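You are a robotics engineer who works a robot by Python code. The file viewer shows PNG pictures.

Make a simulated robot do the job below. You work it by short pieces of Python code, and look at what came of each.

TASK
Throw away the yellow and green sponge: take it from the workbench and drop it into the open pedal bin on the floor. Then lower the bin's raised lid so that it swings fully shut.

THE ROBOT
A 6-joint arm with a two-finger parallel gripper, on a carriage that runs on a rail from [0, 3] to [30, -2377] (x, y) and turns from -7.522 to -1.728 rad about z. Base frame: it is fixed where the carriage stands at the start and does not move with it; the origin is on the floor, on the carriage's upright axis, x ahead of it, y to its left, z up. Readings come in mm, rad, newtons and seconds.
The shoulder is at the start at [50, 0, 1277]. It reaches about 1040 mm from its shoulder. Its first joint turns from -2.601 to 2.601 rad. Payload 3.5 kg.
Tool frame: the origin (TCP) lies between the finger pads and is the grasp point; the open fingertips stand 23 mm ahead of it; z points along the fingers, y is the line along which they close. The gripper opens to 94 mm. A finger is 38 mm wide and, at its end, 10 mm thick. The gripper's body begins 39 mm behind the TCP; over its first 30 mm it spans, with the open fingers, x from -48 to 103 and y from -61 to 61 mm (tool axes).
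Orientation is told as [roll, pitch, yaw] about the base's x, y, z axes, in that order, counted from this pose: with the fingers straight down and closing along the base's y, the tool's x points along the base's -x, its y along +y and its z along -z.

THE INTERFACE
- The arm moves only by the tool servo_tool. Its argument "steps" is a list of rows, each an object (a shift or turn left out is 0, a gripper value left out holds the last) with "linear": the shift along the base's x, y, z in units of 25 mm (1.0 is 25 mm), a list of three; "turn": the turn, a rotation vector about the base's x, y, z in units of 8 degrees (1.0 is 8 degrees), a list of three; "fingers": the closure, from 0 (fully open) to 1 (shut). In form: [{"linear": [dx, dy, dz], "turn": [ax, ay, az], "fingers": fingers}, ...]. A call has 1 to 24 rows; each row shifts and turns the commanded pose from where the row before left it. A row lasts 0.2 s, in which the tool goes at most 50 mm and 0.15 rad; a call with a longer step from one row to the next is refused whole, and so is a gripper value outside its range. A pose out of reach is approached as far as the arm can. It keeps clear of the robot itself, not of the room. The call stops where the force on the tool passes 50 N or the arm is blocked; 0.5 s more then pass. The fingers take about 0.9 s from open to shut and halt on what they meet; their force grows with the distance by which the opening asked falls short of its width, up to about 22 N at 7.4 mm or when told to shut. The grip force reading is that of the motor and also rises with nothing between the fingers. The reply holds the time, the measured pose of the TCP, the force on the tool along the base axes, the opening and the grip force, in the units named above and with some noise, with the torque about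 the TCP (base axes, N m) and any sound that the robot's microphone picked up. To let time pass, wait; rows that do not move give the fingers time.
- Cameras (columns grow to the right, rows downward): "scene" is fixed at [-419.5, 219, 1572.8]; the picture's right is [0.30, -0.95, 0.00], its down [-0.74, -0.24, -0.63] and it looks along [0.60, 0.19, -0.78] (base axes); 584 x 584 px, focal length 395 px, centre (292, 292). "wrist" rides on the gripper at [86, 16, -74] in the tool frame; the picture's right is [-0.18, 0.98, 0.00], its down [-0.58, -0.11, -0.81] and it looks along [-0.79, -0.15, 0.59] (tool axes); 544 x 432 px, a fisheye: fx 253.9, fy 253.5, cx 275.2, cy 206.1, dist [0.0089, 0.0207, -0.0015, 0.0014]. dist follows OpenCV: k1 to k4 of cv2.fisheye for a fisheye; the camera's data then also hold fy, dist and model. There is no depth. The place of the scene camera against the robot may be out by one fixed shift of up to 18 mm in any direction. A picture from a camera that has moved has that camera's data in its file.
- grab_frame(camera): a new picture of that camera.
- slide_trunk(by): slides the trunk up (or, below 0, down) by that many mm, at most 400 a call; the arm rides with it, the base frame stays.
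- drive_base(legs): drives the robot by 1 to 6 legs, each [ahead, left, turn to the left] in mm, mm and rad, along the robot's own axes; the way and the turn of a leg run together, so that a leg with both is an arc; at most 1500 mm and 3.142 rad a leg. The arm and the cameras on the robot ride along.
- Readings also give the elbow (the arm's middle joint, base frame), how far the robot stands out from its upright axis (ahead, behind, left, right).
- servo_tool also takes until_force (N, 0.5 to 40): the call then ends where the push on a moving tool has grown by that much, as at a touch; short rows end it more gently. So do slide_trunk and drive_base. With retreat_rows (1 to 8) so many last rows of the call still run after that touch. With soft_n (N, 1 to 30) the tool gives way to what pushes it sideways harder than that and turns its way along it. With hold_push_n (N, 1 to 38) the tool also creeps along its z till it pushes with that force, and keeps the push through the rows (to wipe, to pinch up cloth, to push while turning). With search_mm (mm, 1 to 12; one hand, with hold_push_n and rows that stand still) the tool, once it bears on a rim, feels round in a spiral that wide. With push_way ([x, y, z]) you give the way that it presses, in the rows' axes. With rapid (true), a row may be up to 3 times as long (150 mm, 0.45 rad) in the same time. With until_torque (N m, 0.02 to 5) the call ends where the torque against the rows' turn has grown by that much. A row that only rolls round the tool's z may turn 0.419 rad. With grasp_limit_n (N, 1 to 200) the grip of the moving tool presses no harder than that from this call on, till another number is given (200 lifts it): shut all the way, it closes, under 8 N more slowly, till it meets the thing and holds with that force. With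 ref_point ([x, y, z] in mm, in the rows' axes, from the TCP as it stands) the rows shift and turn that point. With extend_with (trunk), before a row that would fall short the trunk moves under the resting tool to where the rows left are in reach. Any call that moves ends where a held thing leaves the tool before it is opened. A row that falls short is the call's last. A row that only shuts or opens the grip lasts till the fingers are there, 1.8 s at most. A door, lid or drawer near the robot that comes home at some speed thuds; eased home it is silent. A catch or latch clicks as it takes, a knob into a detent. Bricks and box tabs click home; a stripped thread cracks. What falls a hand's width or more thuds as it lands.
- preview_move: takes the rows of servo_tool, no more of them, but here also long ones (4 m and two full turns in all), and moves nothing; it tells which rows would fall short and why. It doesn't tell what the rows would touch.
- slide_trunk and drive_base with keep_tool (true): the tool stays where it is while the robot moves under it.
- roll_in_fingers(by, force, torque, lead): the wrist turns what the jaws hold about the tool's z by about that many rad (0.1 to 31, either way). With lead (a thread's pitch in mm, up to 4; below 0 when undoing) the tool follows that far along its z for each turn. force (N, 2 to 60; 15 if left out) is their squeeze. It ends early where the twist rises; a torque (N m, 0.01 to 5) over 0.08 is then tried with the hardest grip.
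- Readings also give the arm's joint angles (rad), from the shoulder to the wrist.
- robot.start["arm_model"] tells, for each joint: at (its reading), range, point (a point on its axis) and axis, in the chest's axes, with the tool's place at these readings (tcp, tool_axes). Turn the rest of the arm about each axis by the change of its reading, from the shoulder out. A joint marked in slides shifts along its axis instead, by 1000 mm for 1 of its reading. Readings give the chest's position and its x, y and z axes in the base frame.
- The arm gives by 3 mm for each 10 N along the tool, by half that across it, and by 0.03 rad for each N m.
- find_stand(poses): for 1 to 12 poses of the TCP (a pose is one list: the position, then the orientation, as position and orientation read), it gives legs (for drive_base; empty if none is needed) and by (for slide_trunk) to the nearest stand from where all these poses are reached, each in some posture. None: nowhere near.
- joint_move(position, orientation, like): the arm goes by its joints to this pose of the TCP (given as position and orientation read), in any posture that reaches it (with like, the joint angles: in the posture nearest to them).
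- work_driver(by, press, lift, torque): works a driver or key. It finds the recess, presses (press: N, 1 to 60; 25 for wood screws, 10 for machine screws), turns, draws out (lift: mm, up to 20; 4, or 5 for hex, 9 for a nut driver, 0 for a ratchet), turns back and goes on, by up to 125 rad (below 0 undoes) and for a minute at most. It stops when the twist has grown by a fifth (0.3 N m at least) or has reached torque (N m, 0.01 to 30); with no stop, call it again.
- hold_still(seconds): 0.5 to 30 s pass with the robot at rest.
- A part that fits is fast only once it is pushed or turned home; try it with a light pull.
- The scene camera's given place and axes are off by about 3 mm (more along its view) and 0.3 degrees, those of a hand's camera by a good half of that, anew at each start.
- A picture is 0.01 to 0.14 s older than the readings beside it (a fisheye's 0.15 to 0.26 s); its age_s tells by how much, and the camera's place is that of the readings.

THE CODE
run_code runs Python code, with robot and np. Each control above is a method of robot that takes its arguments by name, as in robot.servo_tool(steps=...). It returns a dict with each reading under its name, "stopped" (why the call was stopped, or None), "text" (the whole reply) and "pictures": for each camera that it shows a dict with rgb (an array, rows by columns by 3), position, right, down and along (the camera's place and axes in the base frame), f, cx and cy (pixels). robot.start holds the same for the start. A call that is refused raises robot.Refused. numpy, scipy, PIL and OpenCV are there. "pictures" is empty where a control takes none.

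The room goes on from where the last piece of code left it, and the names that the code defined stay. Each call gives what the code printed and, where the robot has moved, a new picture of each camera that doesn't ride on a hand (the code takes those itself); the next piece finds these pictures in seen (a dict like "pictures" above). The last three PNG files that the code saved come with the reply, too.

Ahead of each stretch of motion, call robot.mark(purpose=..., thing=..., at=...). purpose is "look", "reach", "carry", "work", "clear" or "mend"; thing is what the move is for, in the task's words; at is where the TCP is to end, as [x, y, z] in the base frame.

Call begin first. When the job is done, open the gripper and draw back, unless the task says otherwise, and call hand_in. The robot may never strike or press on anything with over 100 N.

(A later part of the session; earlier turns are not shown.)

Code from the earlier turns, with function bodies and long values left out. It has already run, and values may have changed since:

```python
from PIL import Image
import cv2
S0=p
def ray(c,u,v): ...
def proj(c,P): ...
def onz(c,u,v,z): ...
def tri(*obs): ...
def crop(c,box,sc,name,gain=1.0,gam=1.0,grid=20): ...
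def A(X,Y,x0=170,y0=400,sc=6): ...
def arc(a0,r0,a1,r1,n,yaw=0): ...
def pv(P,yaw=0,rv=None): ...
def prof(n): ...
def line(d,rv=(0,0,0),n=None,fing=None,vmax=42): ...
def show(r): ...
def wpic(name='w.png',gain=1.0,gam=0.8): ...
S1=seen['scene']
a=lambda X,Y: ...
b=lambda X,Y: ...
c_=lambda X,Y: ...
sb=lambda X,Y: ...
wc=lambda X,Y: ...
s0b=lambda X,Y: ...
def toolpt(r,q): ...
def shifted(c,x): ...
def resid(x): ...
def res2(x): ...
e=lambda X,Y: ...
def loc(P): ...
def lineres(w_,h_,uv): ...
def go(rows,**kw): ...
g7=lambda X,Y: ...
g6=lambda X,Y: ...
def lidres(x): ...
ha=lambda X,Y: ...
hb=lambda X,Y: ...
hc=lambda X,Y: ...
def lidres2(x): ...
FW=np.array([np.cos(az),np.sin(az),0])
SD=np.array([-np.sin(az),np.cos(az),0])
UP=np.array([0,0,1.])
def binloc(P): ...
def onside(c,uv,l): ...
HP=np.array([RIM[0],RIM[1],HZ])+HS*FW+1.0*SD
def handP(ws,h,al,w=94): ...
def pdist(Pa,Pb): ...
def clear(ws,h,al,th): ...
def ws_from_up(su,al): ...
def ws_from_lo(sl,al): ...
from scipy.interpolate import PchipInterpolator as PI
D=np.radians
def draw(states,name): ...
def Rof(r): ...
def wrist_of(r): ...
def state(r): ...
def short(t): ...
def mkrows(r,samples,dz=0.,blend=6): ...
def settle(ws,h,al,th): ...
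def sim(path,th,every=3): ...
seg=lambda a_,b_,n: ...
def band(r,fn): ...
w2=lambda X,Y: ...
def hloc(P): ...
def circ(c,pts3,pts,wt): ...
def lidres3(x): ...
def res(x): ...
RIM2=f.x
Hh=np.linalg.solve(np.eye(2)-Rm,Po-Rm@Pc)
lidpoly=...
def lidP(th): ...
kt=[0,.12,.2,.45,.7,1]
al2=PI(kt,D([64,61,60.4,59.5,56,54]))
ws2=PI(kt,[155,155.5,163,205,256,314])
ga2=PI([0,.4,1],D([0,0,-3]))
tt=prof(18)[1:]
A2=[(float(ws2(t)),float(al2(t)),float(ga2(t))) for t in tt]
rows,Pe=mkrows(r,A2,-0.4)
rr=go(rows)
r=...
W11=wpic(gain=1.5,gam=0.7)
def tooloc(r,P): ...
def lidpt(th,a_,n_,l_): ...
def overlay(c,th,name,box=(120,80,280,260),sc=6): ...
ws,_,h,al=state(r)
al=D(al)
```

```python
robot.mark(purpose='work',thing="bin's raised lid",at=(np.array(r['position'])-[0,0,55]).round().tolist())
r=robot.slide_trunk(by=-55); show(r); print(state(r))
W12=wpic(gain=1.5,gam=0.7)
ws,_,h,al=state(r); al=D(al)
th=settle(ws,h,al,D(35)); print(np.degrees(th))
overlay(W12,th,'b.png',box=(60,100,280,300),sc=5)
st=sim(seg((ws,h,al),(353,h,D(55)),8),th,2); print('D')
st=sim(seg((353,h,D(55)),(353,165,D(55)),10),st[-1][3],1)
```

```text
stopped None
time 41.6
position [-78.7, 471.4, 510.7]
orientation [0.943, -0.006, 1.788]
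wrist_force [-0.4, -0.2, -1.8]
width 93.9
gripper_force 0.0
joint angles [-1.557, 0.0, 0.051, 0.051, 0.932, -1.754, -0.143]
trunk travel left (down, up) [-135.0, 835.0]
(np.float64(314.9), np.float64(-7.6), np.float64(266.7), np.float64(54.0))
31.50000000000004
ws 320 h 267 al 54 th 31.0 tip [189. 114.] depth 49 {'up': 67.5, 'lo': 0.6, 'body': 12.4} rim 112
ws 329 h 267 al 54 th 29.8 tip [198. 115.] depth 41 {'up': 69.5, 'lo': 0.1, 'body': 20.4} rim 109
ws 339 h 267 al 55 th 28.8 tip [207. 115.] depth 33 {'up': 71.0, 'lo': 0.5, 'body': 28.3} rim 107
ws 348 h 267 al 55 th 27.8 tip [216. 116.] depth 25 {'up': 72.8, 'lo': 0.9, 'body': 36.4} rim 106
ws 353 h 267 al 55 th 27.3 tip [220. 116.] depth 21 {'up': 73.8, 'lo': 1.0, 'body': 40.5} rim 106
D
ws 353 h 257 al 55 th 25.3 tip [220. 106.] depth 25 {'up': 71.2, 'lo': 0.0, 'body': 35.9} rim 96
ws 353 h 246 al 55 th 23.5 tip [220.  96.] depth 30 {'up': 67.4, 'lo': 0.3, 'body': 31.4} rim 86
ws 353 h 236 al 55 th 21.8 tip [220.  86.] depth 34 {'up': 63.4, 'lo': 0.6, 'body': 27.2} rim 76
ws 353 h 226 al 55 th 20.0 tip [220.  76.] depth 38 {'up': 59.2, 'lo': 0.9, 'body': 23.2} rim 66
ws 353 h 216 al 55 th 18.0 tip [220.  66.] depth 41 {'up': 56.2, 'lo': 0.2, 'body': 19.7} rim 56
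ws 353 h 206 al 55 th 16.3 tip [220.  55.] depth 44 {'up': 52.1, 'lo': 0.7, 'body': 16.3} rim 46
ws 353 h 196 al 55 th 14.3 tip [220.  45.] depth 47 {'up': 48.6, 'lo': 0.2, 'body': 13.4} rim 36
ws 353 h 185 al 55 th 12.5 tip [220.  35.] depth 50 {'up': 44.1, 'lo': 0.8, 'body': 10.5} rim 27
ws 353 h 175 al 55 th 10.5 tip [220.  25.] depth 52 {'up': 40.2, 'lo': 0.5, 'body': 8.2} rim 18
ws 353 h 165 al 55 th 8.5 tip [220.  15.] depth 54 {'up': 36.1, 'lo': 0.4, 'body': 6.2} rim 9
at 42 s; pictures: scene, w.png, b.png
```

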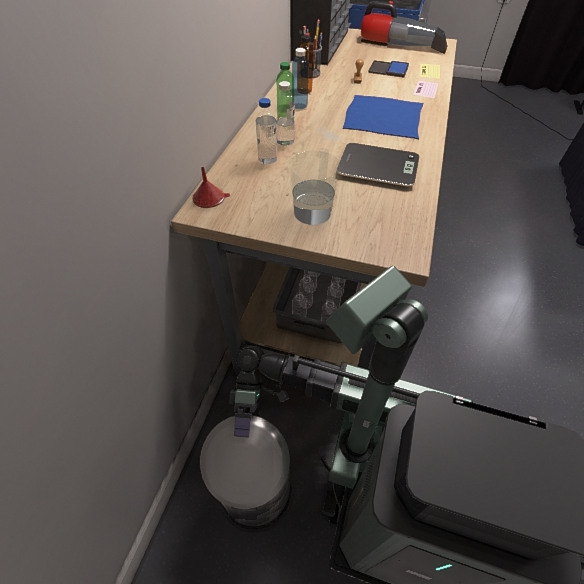

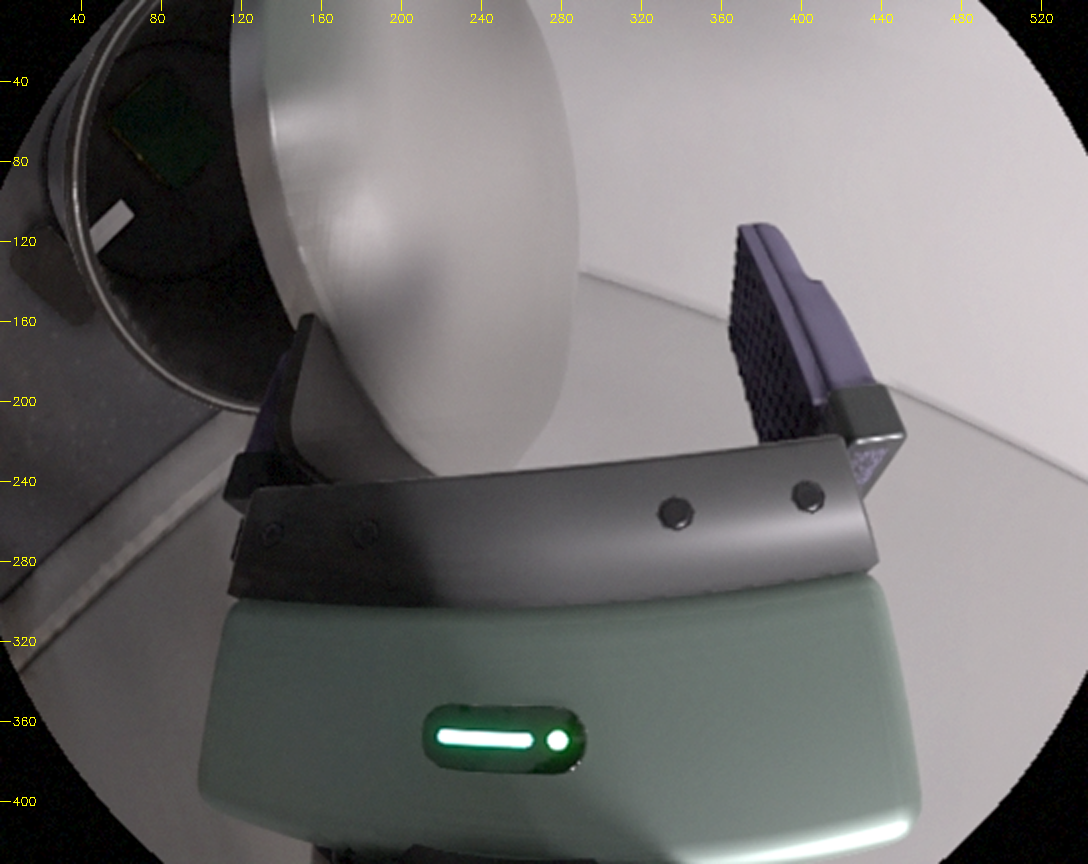

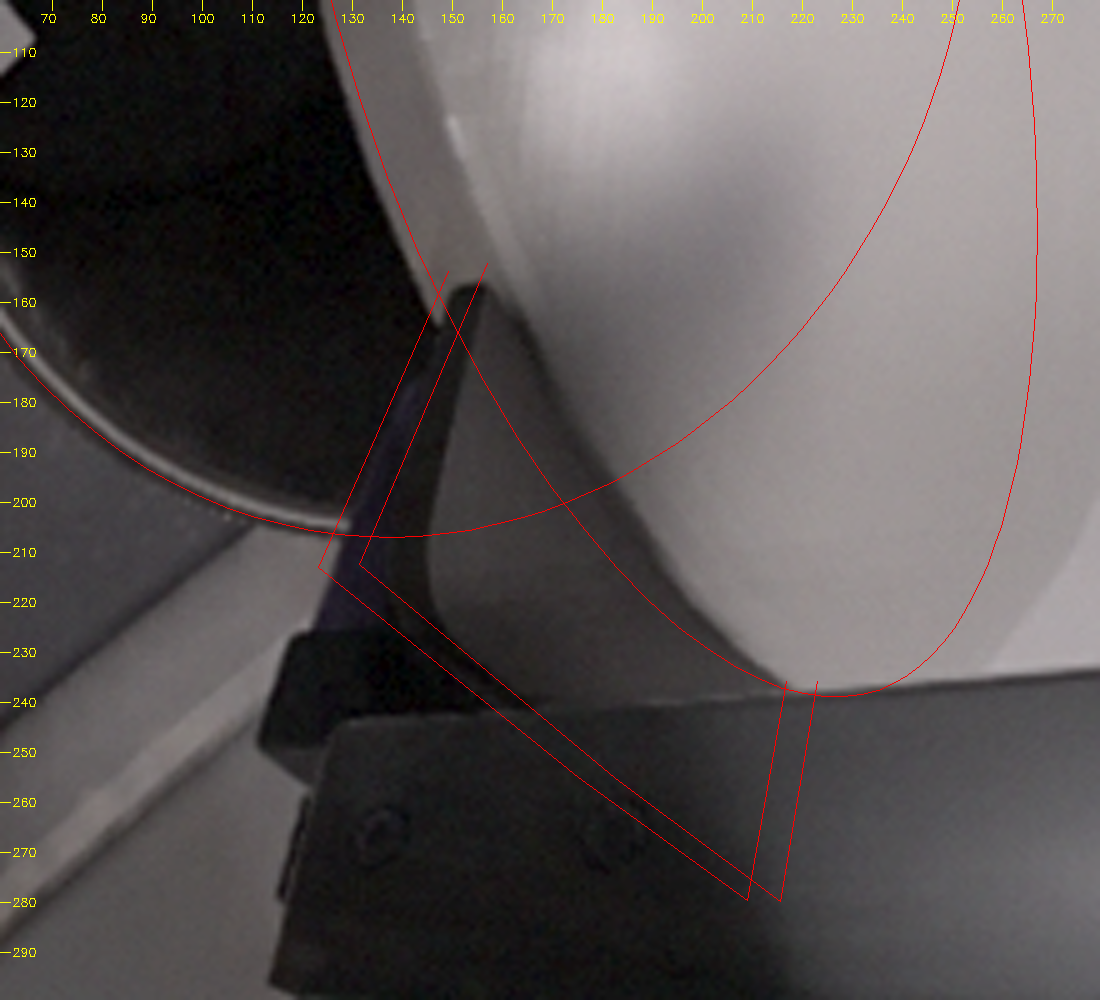

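```python
ws,_,h,al=state(r)
C=[(ws+(357-ws)*t,D(al+(54.5-al)*t),D(-3-1*t)) for t in prof(5)[1:]]
ok=band(r,lambda dz:mkrows(r,C,dz)[0]); print(ok)
rows,Pe=mkrows(r,C,0. if (-1 in ok and 1 in ok) else float(np.median(ok)))
robot.mark(purpose='work',thing="bin's raised lid",at=Pe.round().tolist())
rr=go(rows)
if rr:
    r=rr; print(state(r))
    W13=wpic('w13.png',gain=1.5,gam=0.7)
    ws,_,h,al=state(r)
    if abs(ws-357)<4 and np.linalg.norm(r['wrist_force'])<4:
        dn=168-h
        robot.mark(purpose='work',thing="bin's raised lid",at=(np.array(r['position'])+[0,0,dn]).round().tolist())
        r=robot.slide_trunk(by=float(dn)); show(r); print(state(r),[l for l in r['text'].split('\n') if 'heard' in l])
        W14=wpic(gain=1.5,gam=0.7)
        ws,_,h,al=state(r); th=settle(ws,h,D(al),D(12)); print(np.degrees(th))
        overlay(W14,th,'b.png',box=(20,60,280,300),sc=4)
```

```text
[-2.5, -2.0, -1.5, -1.0, -0.5, 0.0, 0.5, 1.0, 1.5, 2.0, 2.5]
stopped None
time 43.0
position [-38.4, 481.6, 510.1]
orientation [0.952, 0.0, 1.761]
wrist_force [-0.1, -0.5, -1.4]
width 93.9
gripper_force 0.0
joint angles [-1.475, 0.0, 0.056, 0.056, 0.932, -1.803, -0.169]
trunk travel left (down, up) [-135.0, 835.0]
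(np.float64(357.1), np.float64(-11.5), np.float64(264.9), np.float64(54.5))
stopped None
time 44.6
position [-39.7, 481.2, 413.7]
orientation [0.948, 0.0, 1.763]
wrist_force [1.8, 0.5, -0.7]
width 93.9
gripper_force 0.1
joint angles [-1.477, 0.0, 0.056, 0.056, 0.929, -1.803, -0.171]
trunk travel left (down, up) [-38.0, 932.0]
(np.float64(355.4), np.float64(-11.3), np.float64(169.0), np.float64(54.2)) []
8.499999999999996
at 45 s; pictures: scene, w13.png, w.png, b.png
```

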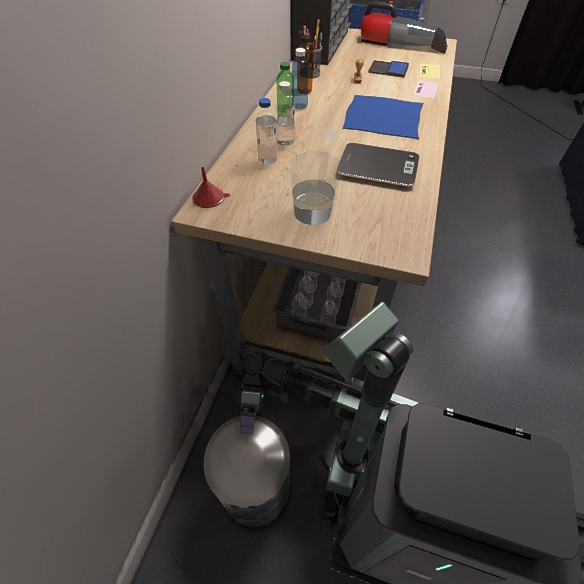

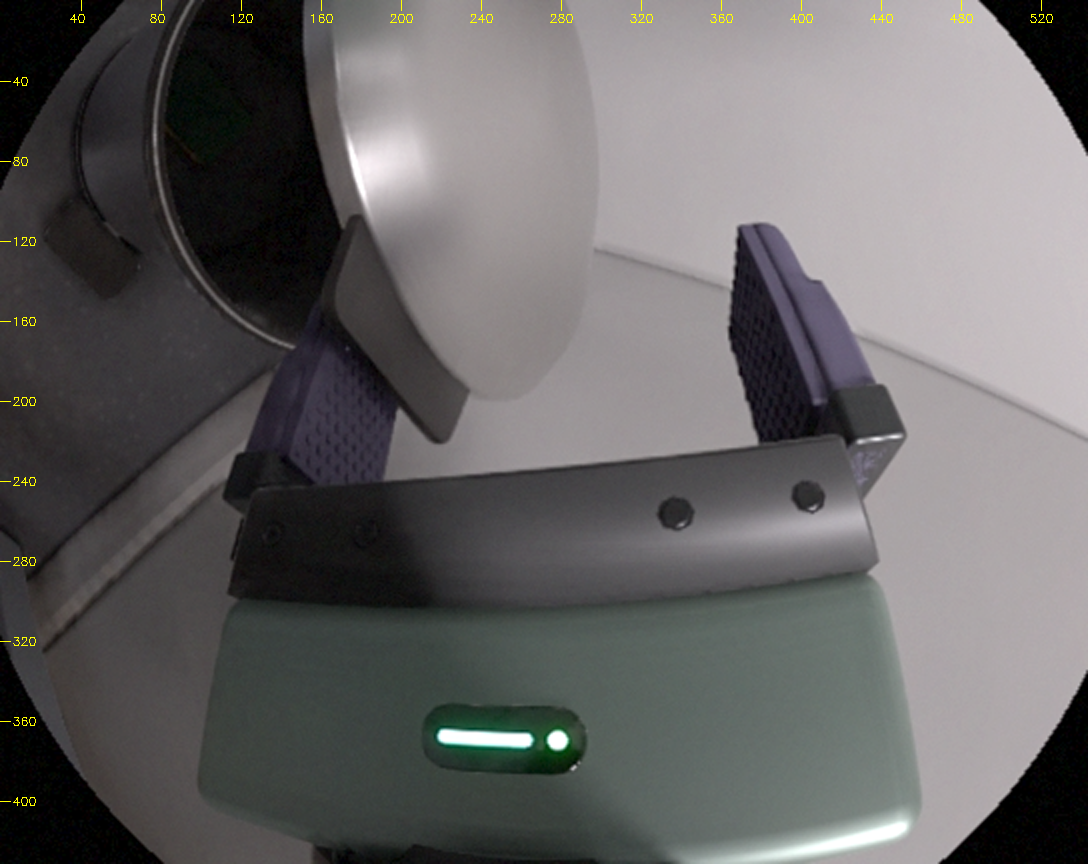

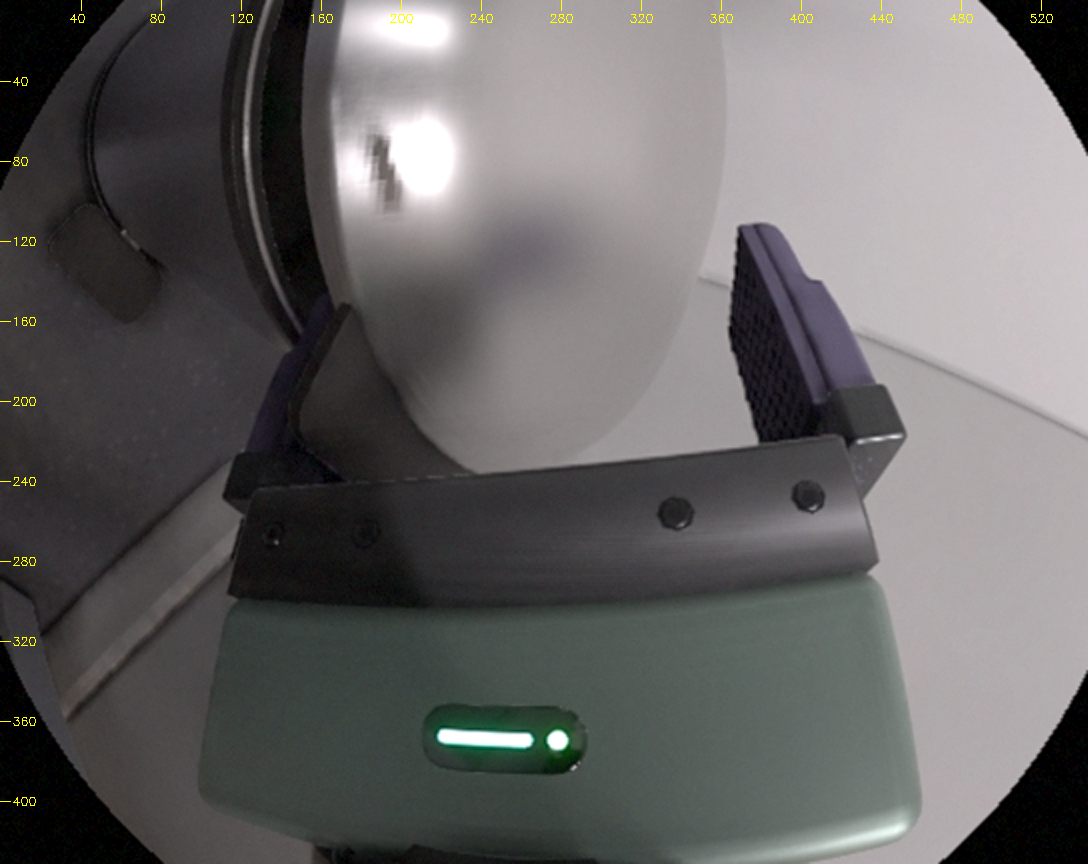

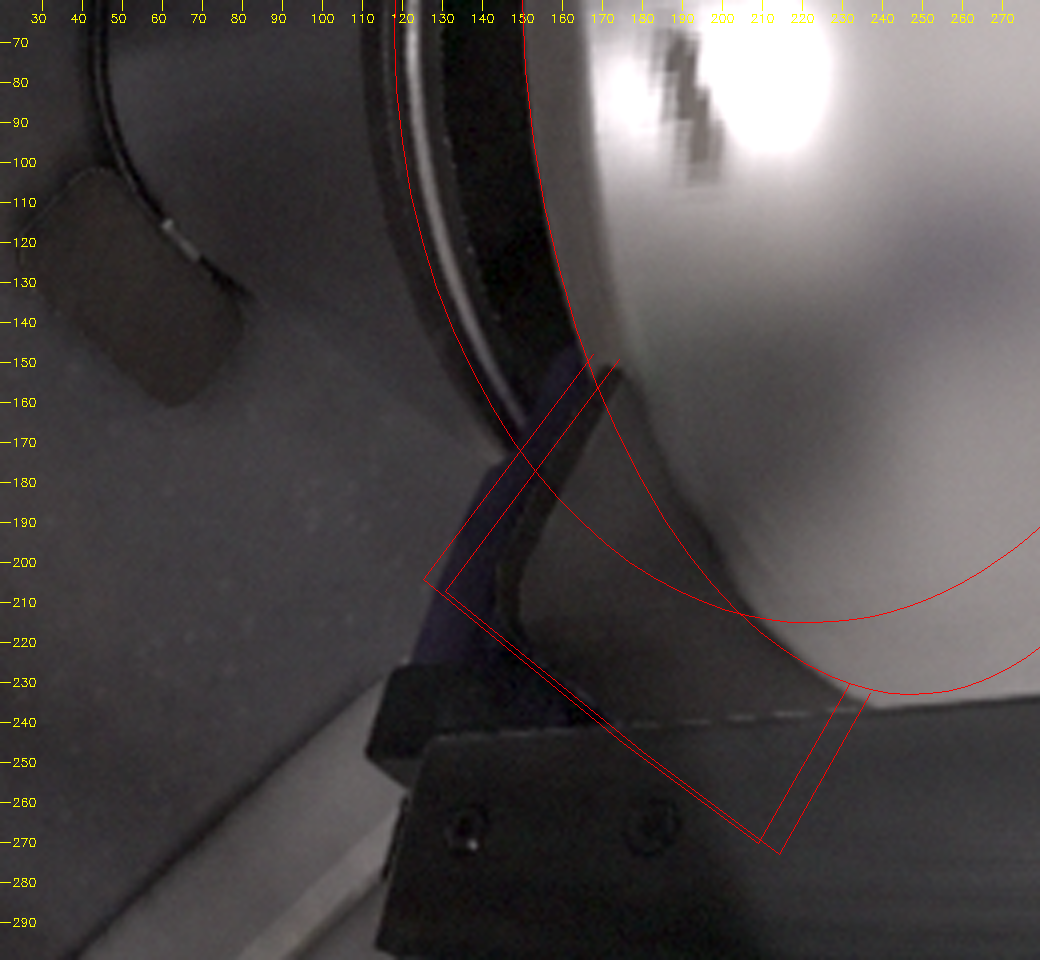

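```python
ws,_,h,al=state(r); h=168.5
s0=handP(ws,h,D(al))['lo'][0][0]; print(s0)
kt=[0,.25,.45,.65,.8,1]
sl=PI(kt,[s0,243,253,262,272,298]); al3=PI(kt,D([al,53.5,50.8,47.7,46,45]))
E=[(float(ws_from_lo(sl(t),al3(t))),float(al3(t)),D(-4-2*t)) for t in np.linspace(0,1,13)[1:]]
st=sim([(w_,h,a_) for w_,a_,_ in E],D(9),1)
ok=band(r,lambda dz:mkrows(r,E,dz)[0]); print(ok)
rows,Pe=mkrows(r,E,0. if (-1 in ok and 1 in ok) else float(np.median(ok)))
robot.mark(purpose='work',thing="bin's raised lid",at=Pe.round().tolist())
rr=go(rows)
if rr:
    r=rr; print(state(r),[l for l in r['text'].split('\n') if 'heard' in l])
    W15=wpic(gain=1.5,gam=0.7)
    overlay(W15,0.,'b.png',box=(100,0,360,240),sc=4)
    crop(W15,(100,0,360,240),4,'c.png',gain=2,gam=0.6)
```

```text
224.7355660214804
ws 362 h 168 al 54 th 7.5 tip [232.  16.] depth 42 {'up': 39.3, 'lo': 0.8, 'body': 18.3} rim 5
ws 367 h 168 al 54 th 6.5 tip [238.  16.] depth 35 {'up': 41.5, 'lo': 0.6, 'body': 25.1} rim 4
ws 372 h 168 al 54 th 5.5 tip [243.  15.] depth 29 {'up': 43.6, 'lo': 0.2, 'body': 31.2} rim 6
ws 374 h 168 al 53 th 4.7 tip [247.  13.] depth 24 {'up': 43.3, 'lo': 1.0, 'body': 35.4} rim 9
ws 374 h 168 al 51 th 3.5 tip [251.  10.] depth 20 {'up': 43.3, 'lo': 0.3, 'body': 39.8} rim 10
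ws 374 h 168 al 50 th 2.5 tip [255.   7.] depth 16 {'up': 42.7, 'lo': 0.6, 'body': 43.6} rim 12
ws 374 h 168 al 49 th 1.2 tip [259.   4.] depth 11 {'up': 42.8, 'lo': 0.1, 'body': 48.0} rim 15
ws 375 h 168 al 47 th 0.2 tip [263.   2.] depth 7 {'up': 42.7, 'lo': 0.9, 'body': 52.4} rim 19
ws 377 h 168 al 46 th 0.0 tip [268.   0.] depth 4 {'up': 40.8, 'lo': 4.9, 'body': 55.5} rim 24
ws 382 h 168 al 46 th 0.0 tip [275.  -1.] depth -0 {'up': 40.0, 'lo': 10.7, 'body': 59.6} rim 31
ws 391 h 168 al 45 th 0.0 tip [285.  -2.] depth -7 {'up': 40.5, 'lo': 19.7, 'body': 66.0} rim 41
ws 403 h 168 al 45 th 0.0 tip [298.  -3.] depth -15 {'up': 42.3, 'lo': 31.8, 'body': 74.6} rim 54
[]
numpy/_core/fromnumeric.py:3860: RuntimeWarning: Mean of empty slice.
  return _methods._mean(a, axis=axis, dtype=dtype,
numpy/_core/_methods.py:144: RuntimeWarning: invalid value encountered in scalar divide
  ret = ret.dtype.type(ret / rcount)
Traceback (most recent call last):
  File "code42", line 11, in <module>
    rr=go(rows)
  File "code20", line 3, in go
    t=robot.preview_move(steps=rows)['text']
      ~~~~~~~~~~~~~~~~~~^^^^^^^^^^^^
Refused: NaN is not a number from -60 to 60
at 45 s; pictures: scene
```

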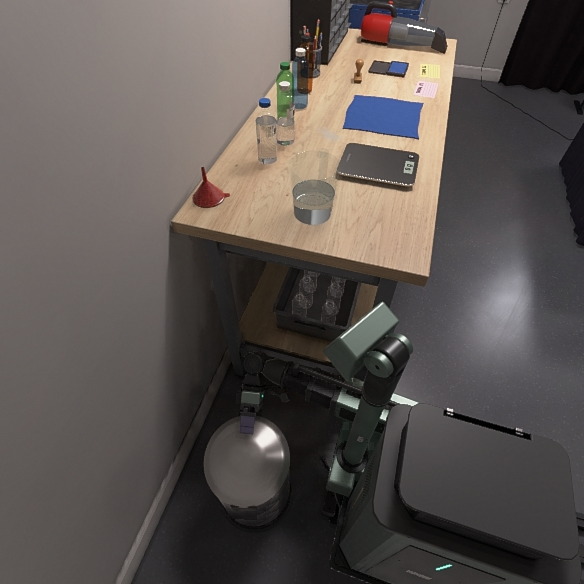

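```python
print(robot.preview_move(steps=mkrows(r,E,0)[0])['text'])
for g1 in (-6,-8,-10,-12):
    E=[(float(ws_from_lo(sl(t),al3(t))),float(al3(t)),D(-4+(g1+4)*t)) for t in np.linspace(0,1,13)[1:]]
    print(g1,short(robot.preview_move(steps=mkrows(r,E,0)[0])['text']))
```

```text
would fall short: row 12 (row 12: the arm would meet the robot's body; short by 6.0 mm and 0.0 rad; no clear posture reaches the last pose from here; with extend_with the robot looks for a place from which the rows are in reach)
-6  row 12 (row 12: the arm would meet the robot's body; short by 6.0 mm and 0.0 rad; no clear posture reaches the l
-8 ok
-10 ok
-12 ok
at 45 s; pictures: scene
```

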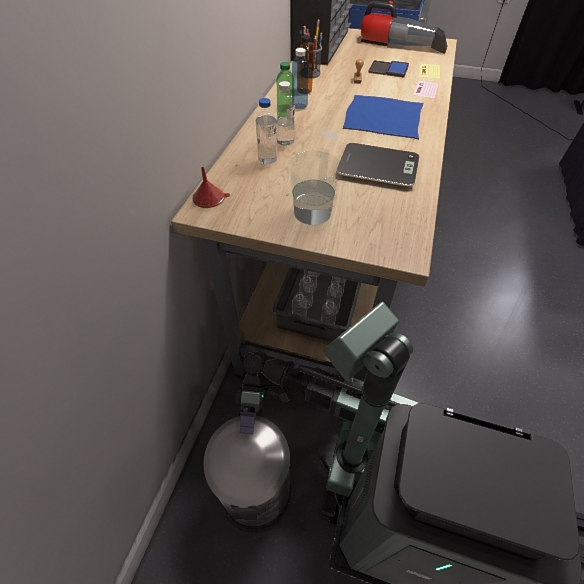

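```python
ga3=PI([0,.6,1],D([-4,-6.5,-10]))
E=[(float(ws_from_lo(sl(t),al3(t))),float(al3(t)),float(ga3(t))) for t in np.linspace(0,1,13)[1:]]
ok=band(r,lambda dz:mkrows(r,E,dz)[0]); print(ok)
assert ok
rows,Pe=mkrows(r,E,0. if (-1 in ok and 1 in ok) else float(np.median(ok)))
robot.mark(purpose='work',thing="bin's raised lid",at=Pe.round().tolist())
rr=go(rows)
if rr:
    r=rr; print(state(r),[l for l in r['text'].split('\n') if 'heard' in l])
    W15=wpic(gain=1.5,gam=0.7)
    overlay(W15,0.,'b.png',box=(100,0,360,240),sc=4)
    crop(W15,(100,0,360,240),4,'c.png',gain=2,gam=0.6)
```

```text
[-2.5, -2.0, -1.5, -1.0, -0.5, 0.0, 0.5, 1.0, 1.5, 2.0, 2.5]
stopped None
time 47.4
position [25.4, 500.1, 392.2]
orientation [0.784, 0.001, 1.666]
wrist_force [-0.1, -0.3, 0.0]
width 93.9
gripper_force 0.1
joint angles [-1.386, 0.0, 0.059, 0.059, 0.763, -1.768, -0.201]
trunk travel left (down, up) [-38.0, 932.0]
(np.float64(403.5), np.float64(-20.3), np.float64(169.0), np.float64(44.5)) []
at 47 s; pictures: scene, w.png, b.png, c.png
```

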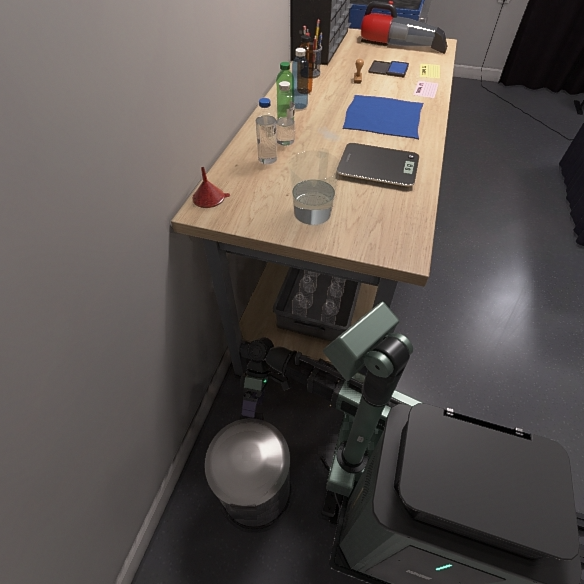

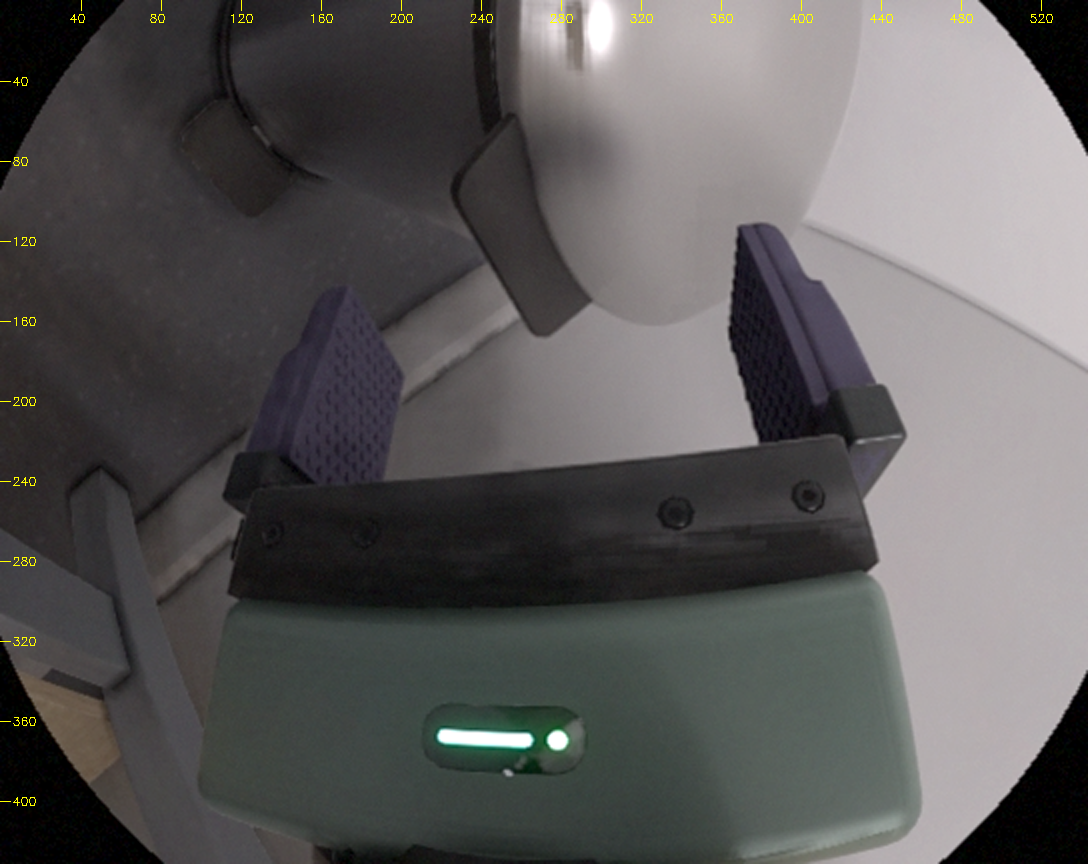

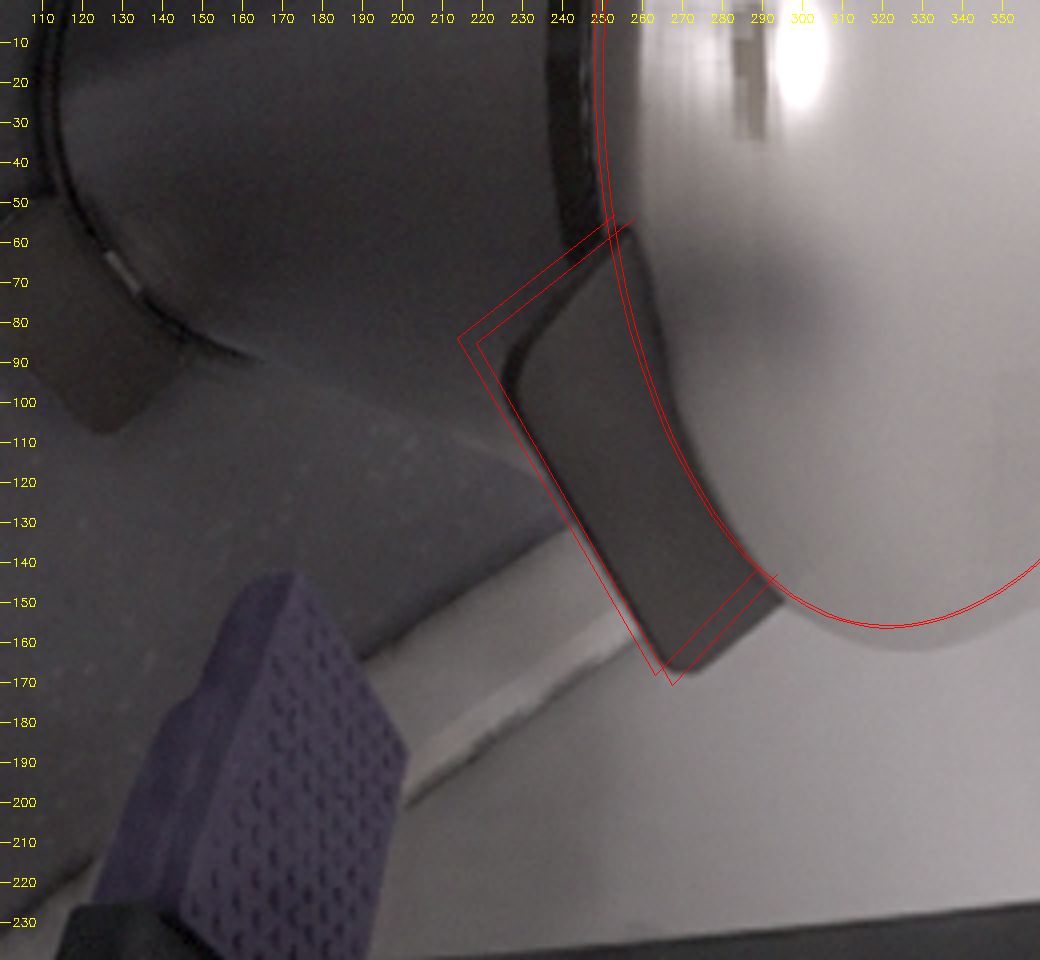

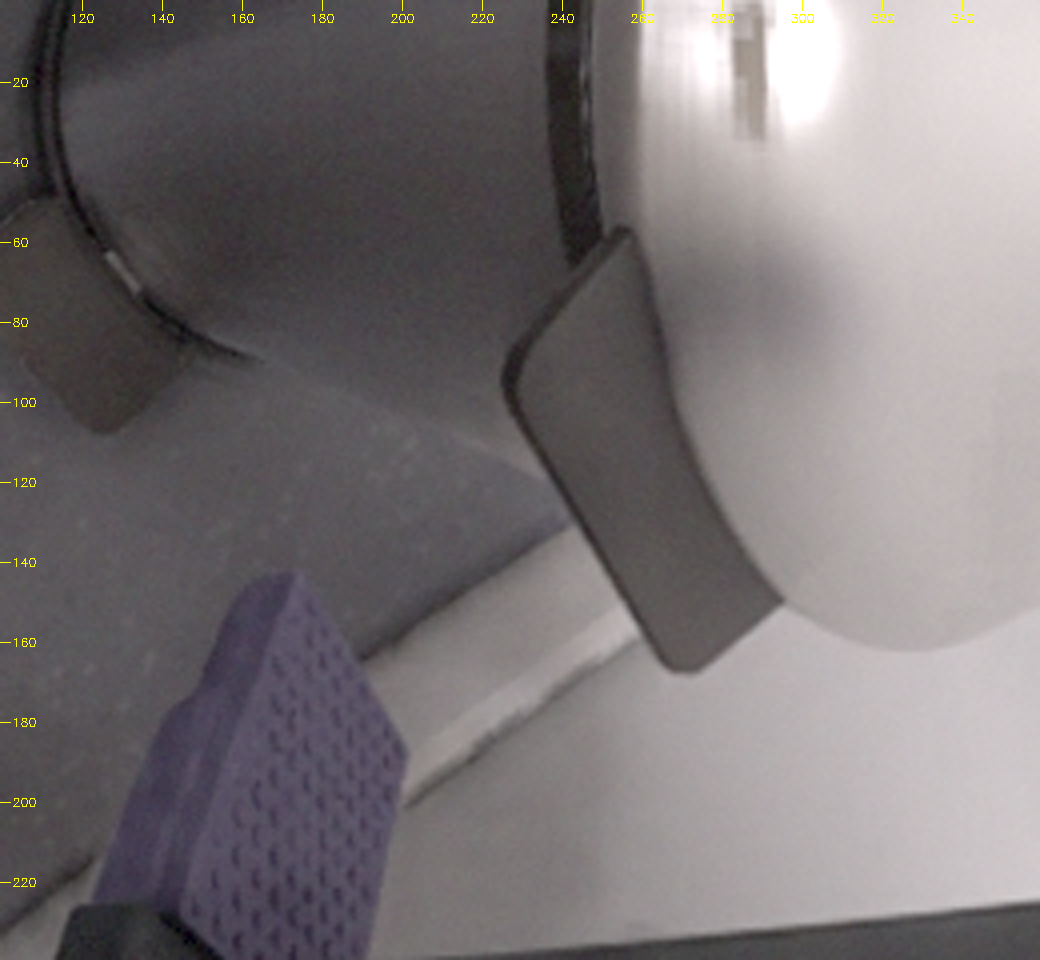

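```python
robot.mark(purpose='clear',thing="bin's lid",at=(np.array(r['position'])+[0,0,200]).round().tolist())
r=robot.slide_trunk(by=200); print(r['text'])
W16=wpic(gain=1.5,gam=0.7)
S9=robot.grab_frame(camera='scene')['pictures']['scene']
i1=crop(S1,(160,10,470,290),2,'t1.png',grid=0); i2=crop(S9,(160,10,470,290),2,'t2.png',grid=0)
i3=crop(S0,(170,400,325,540),4,'t3.png',gain=1.5,gam=.6,grid=0); i4=crop(S9,(170,400,325,540),4,'t4.png',gain=1.5,gam=.6,grid=0)
Image.fromarray(np.vstack([np.hstack([i1,i2]),np.hstack([i3,i4])])).save('cmp.png')
wpic('w.png',gain=1.5,gam=0.7);
import os
for n in ('t1','t2','t3','t4'): os.remove(n+'.png')
```

```text
time: 50.2
position: [25.7, 498.2, 589.8]
orientation: [0.784, 0.001, 1.666]
wrist_force: [0.7, -0.3, -0.2]
ft_torque: [-0.01, 0.0, -0.01]
width: 93.9
gripper_force: 0.0
joint angles: [-1.384, 0.0, 0.059, 0.059, 0.763, -1.77, -0.201]
elbow: [126.7, 410.2, 710.2]
trunk travel left (down, up): [-238.0, 732.0]
robot x, y, heading: [-2.5, -0.7, -0.001]
stands out: [218.0, 287.0, 555.0, 2589.0]
chest position: [0.2, -0.5, 713.0]
chest axes: [[1.0, 0.0, 0.0], [0.0, 1.0, 0.0], [0.0, 0.0, 1.0]]
at 50 s; pictures: scene, cmp.png, w.png
```

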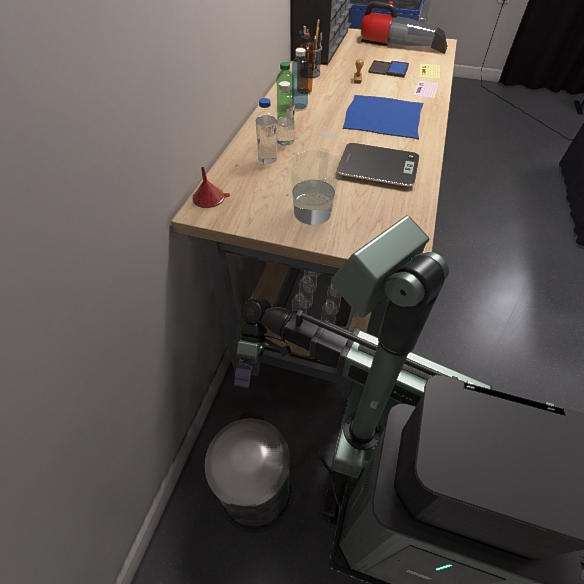

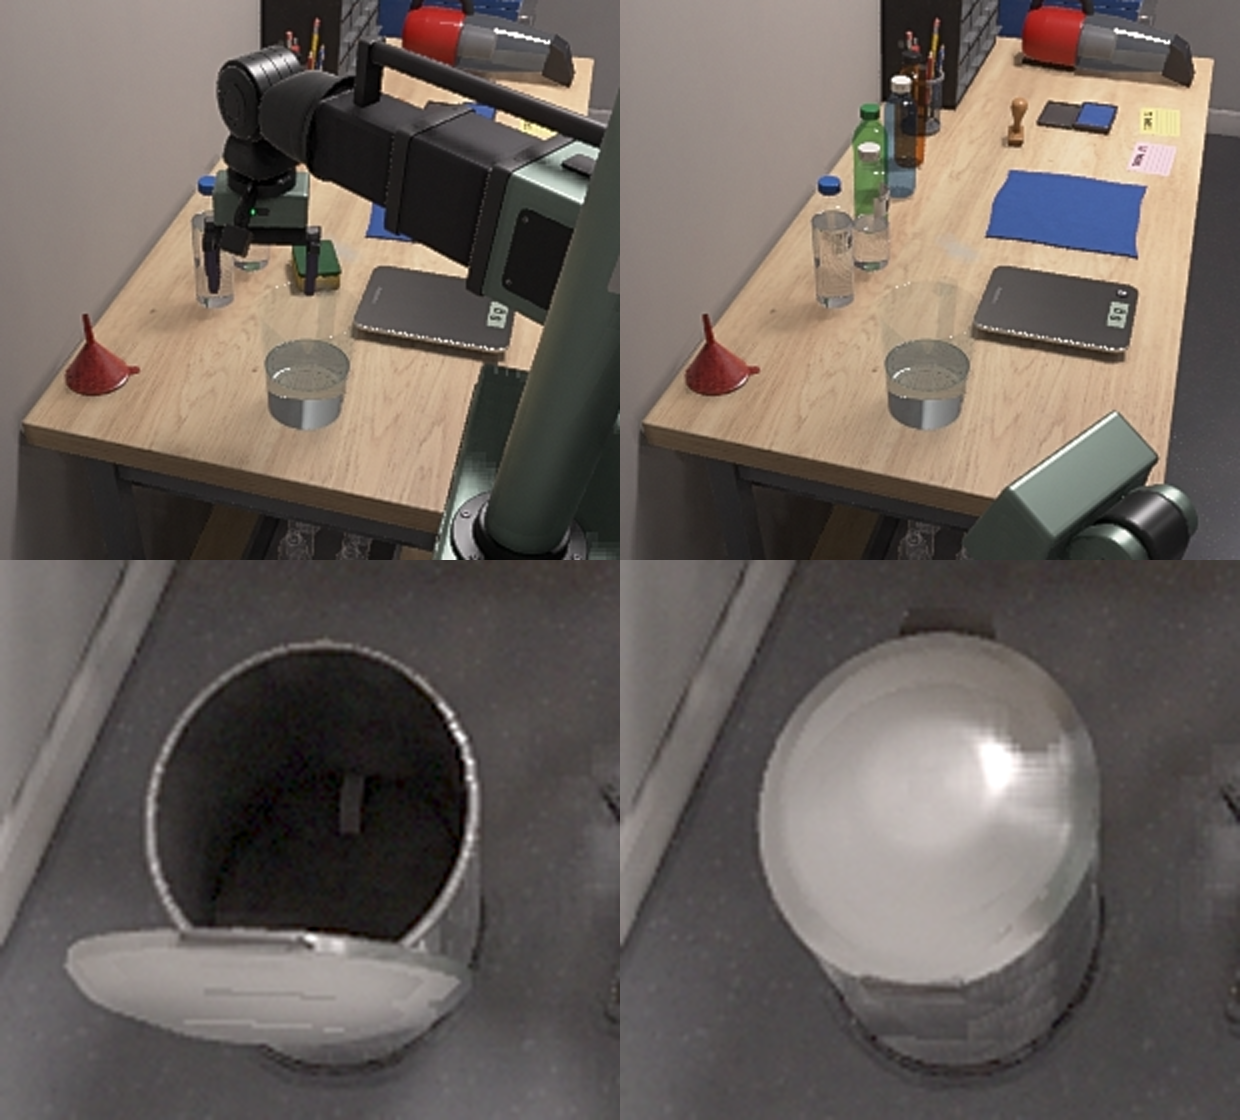

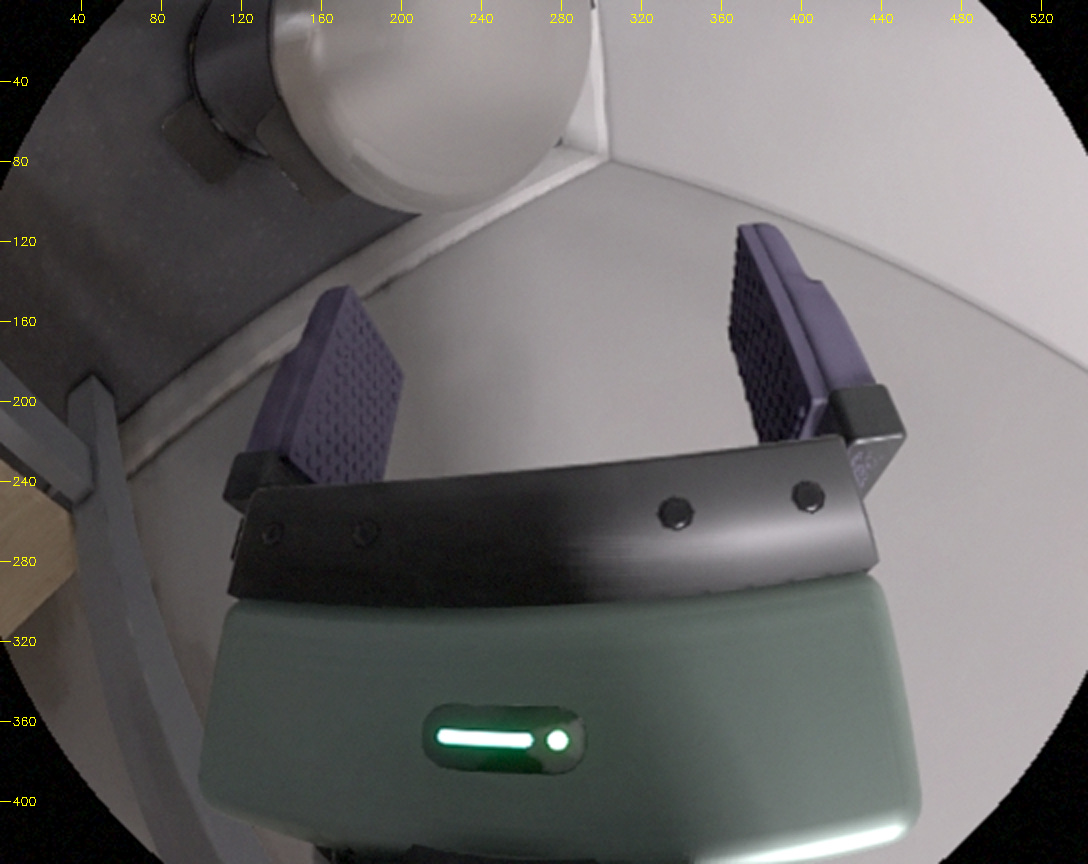

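Request:
hand_in()

```text
Handed in.
```

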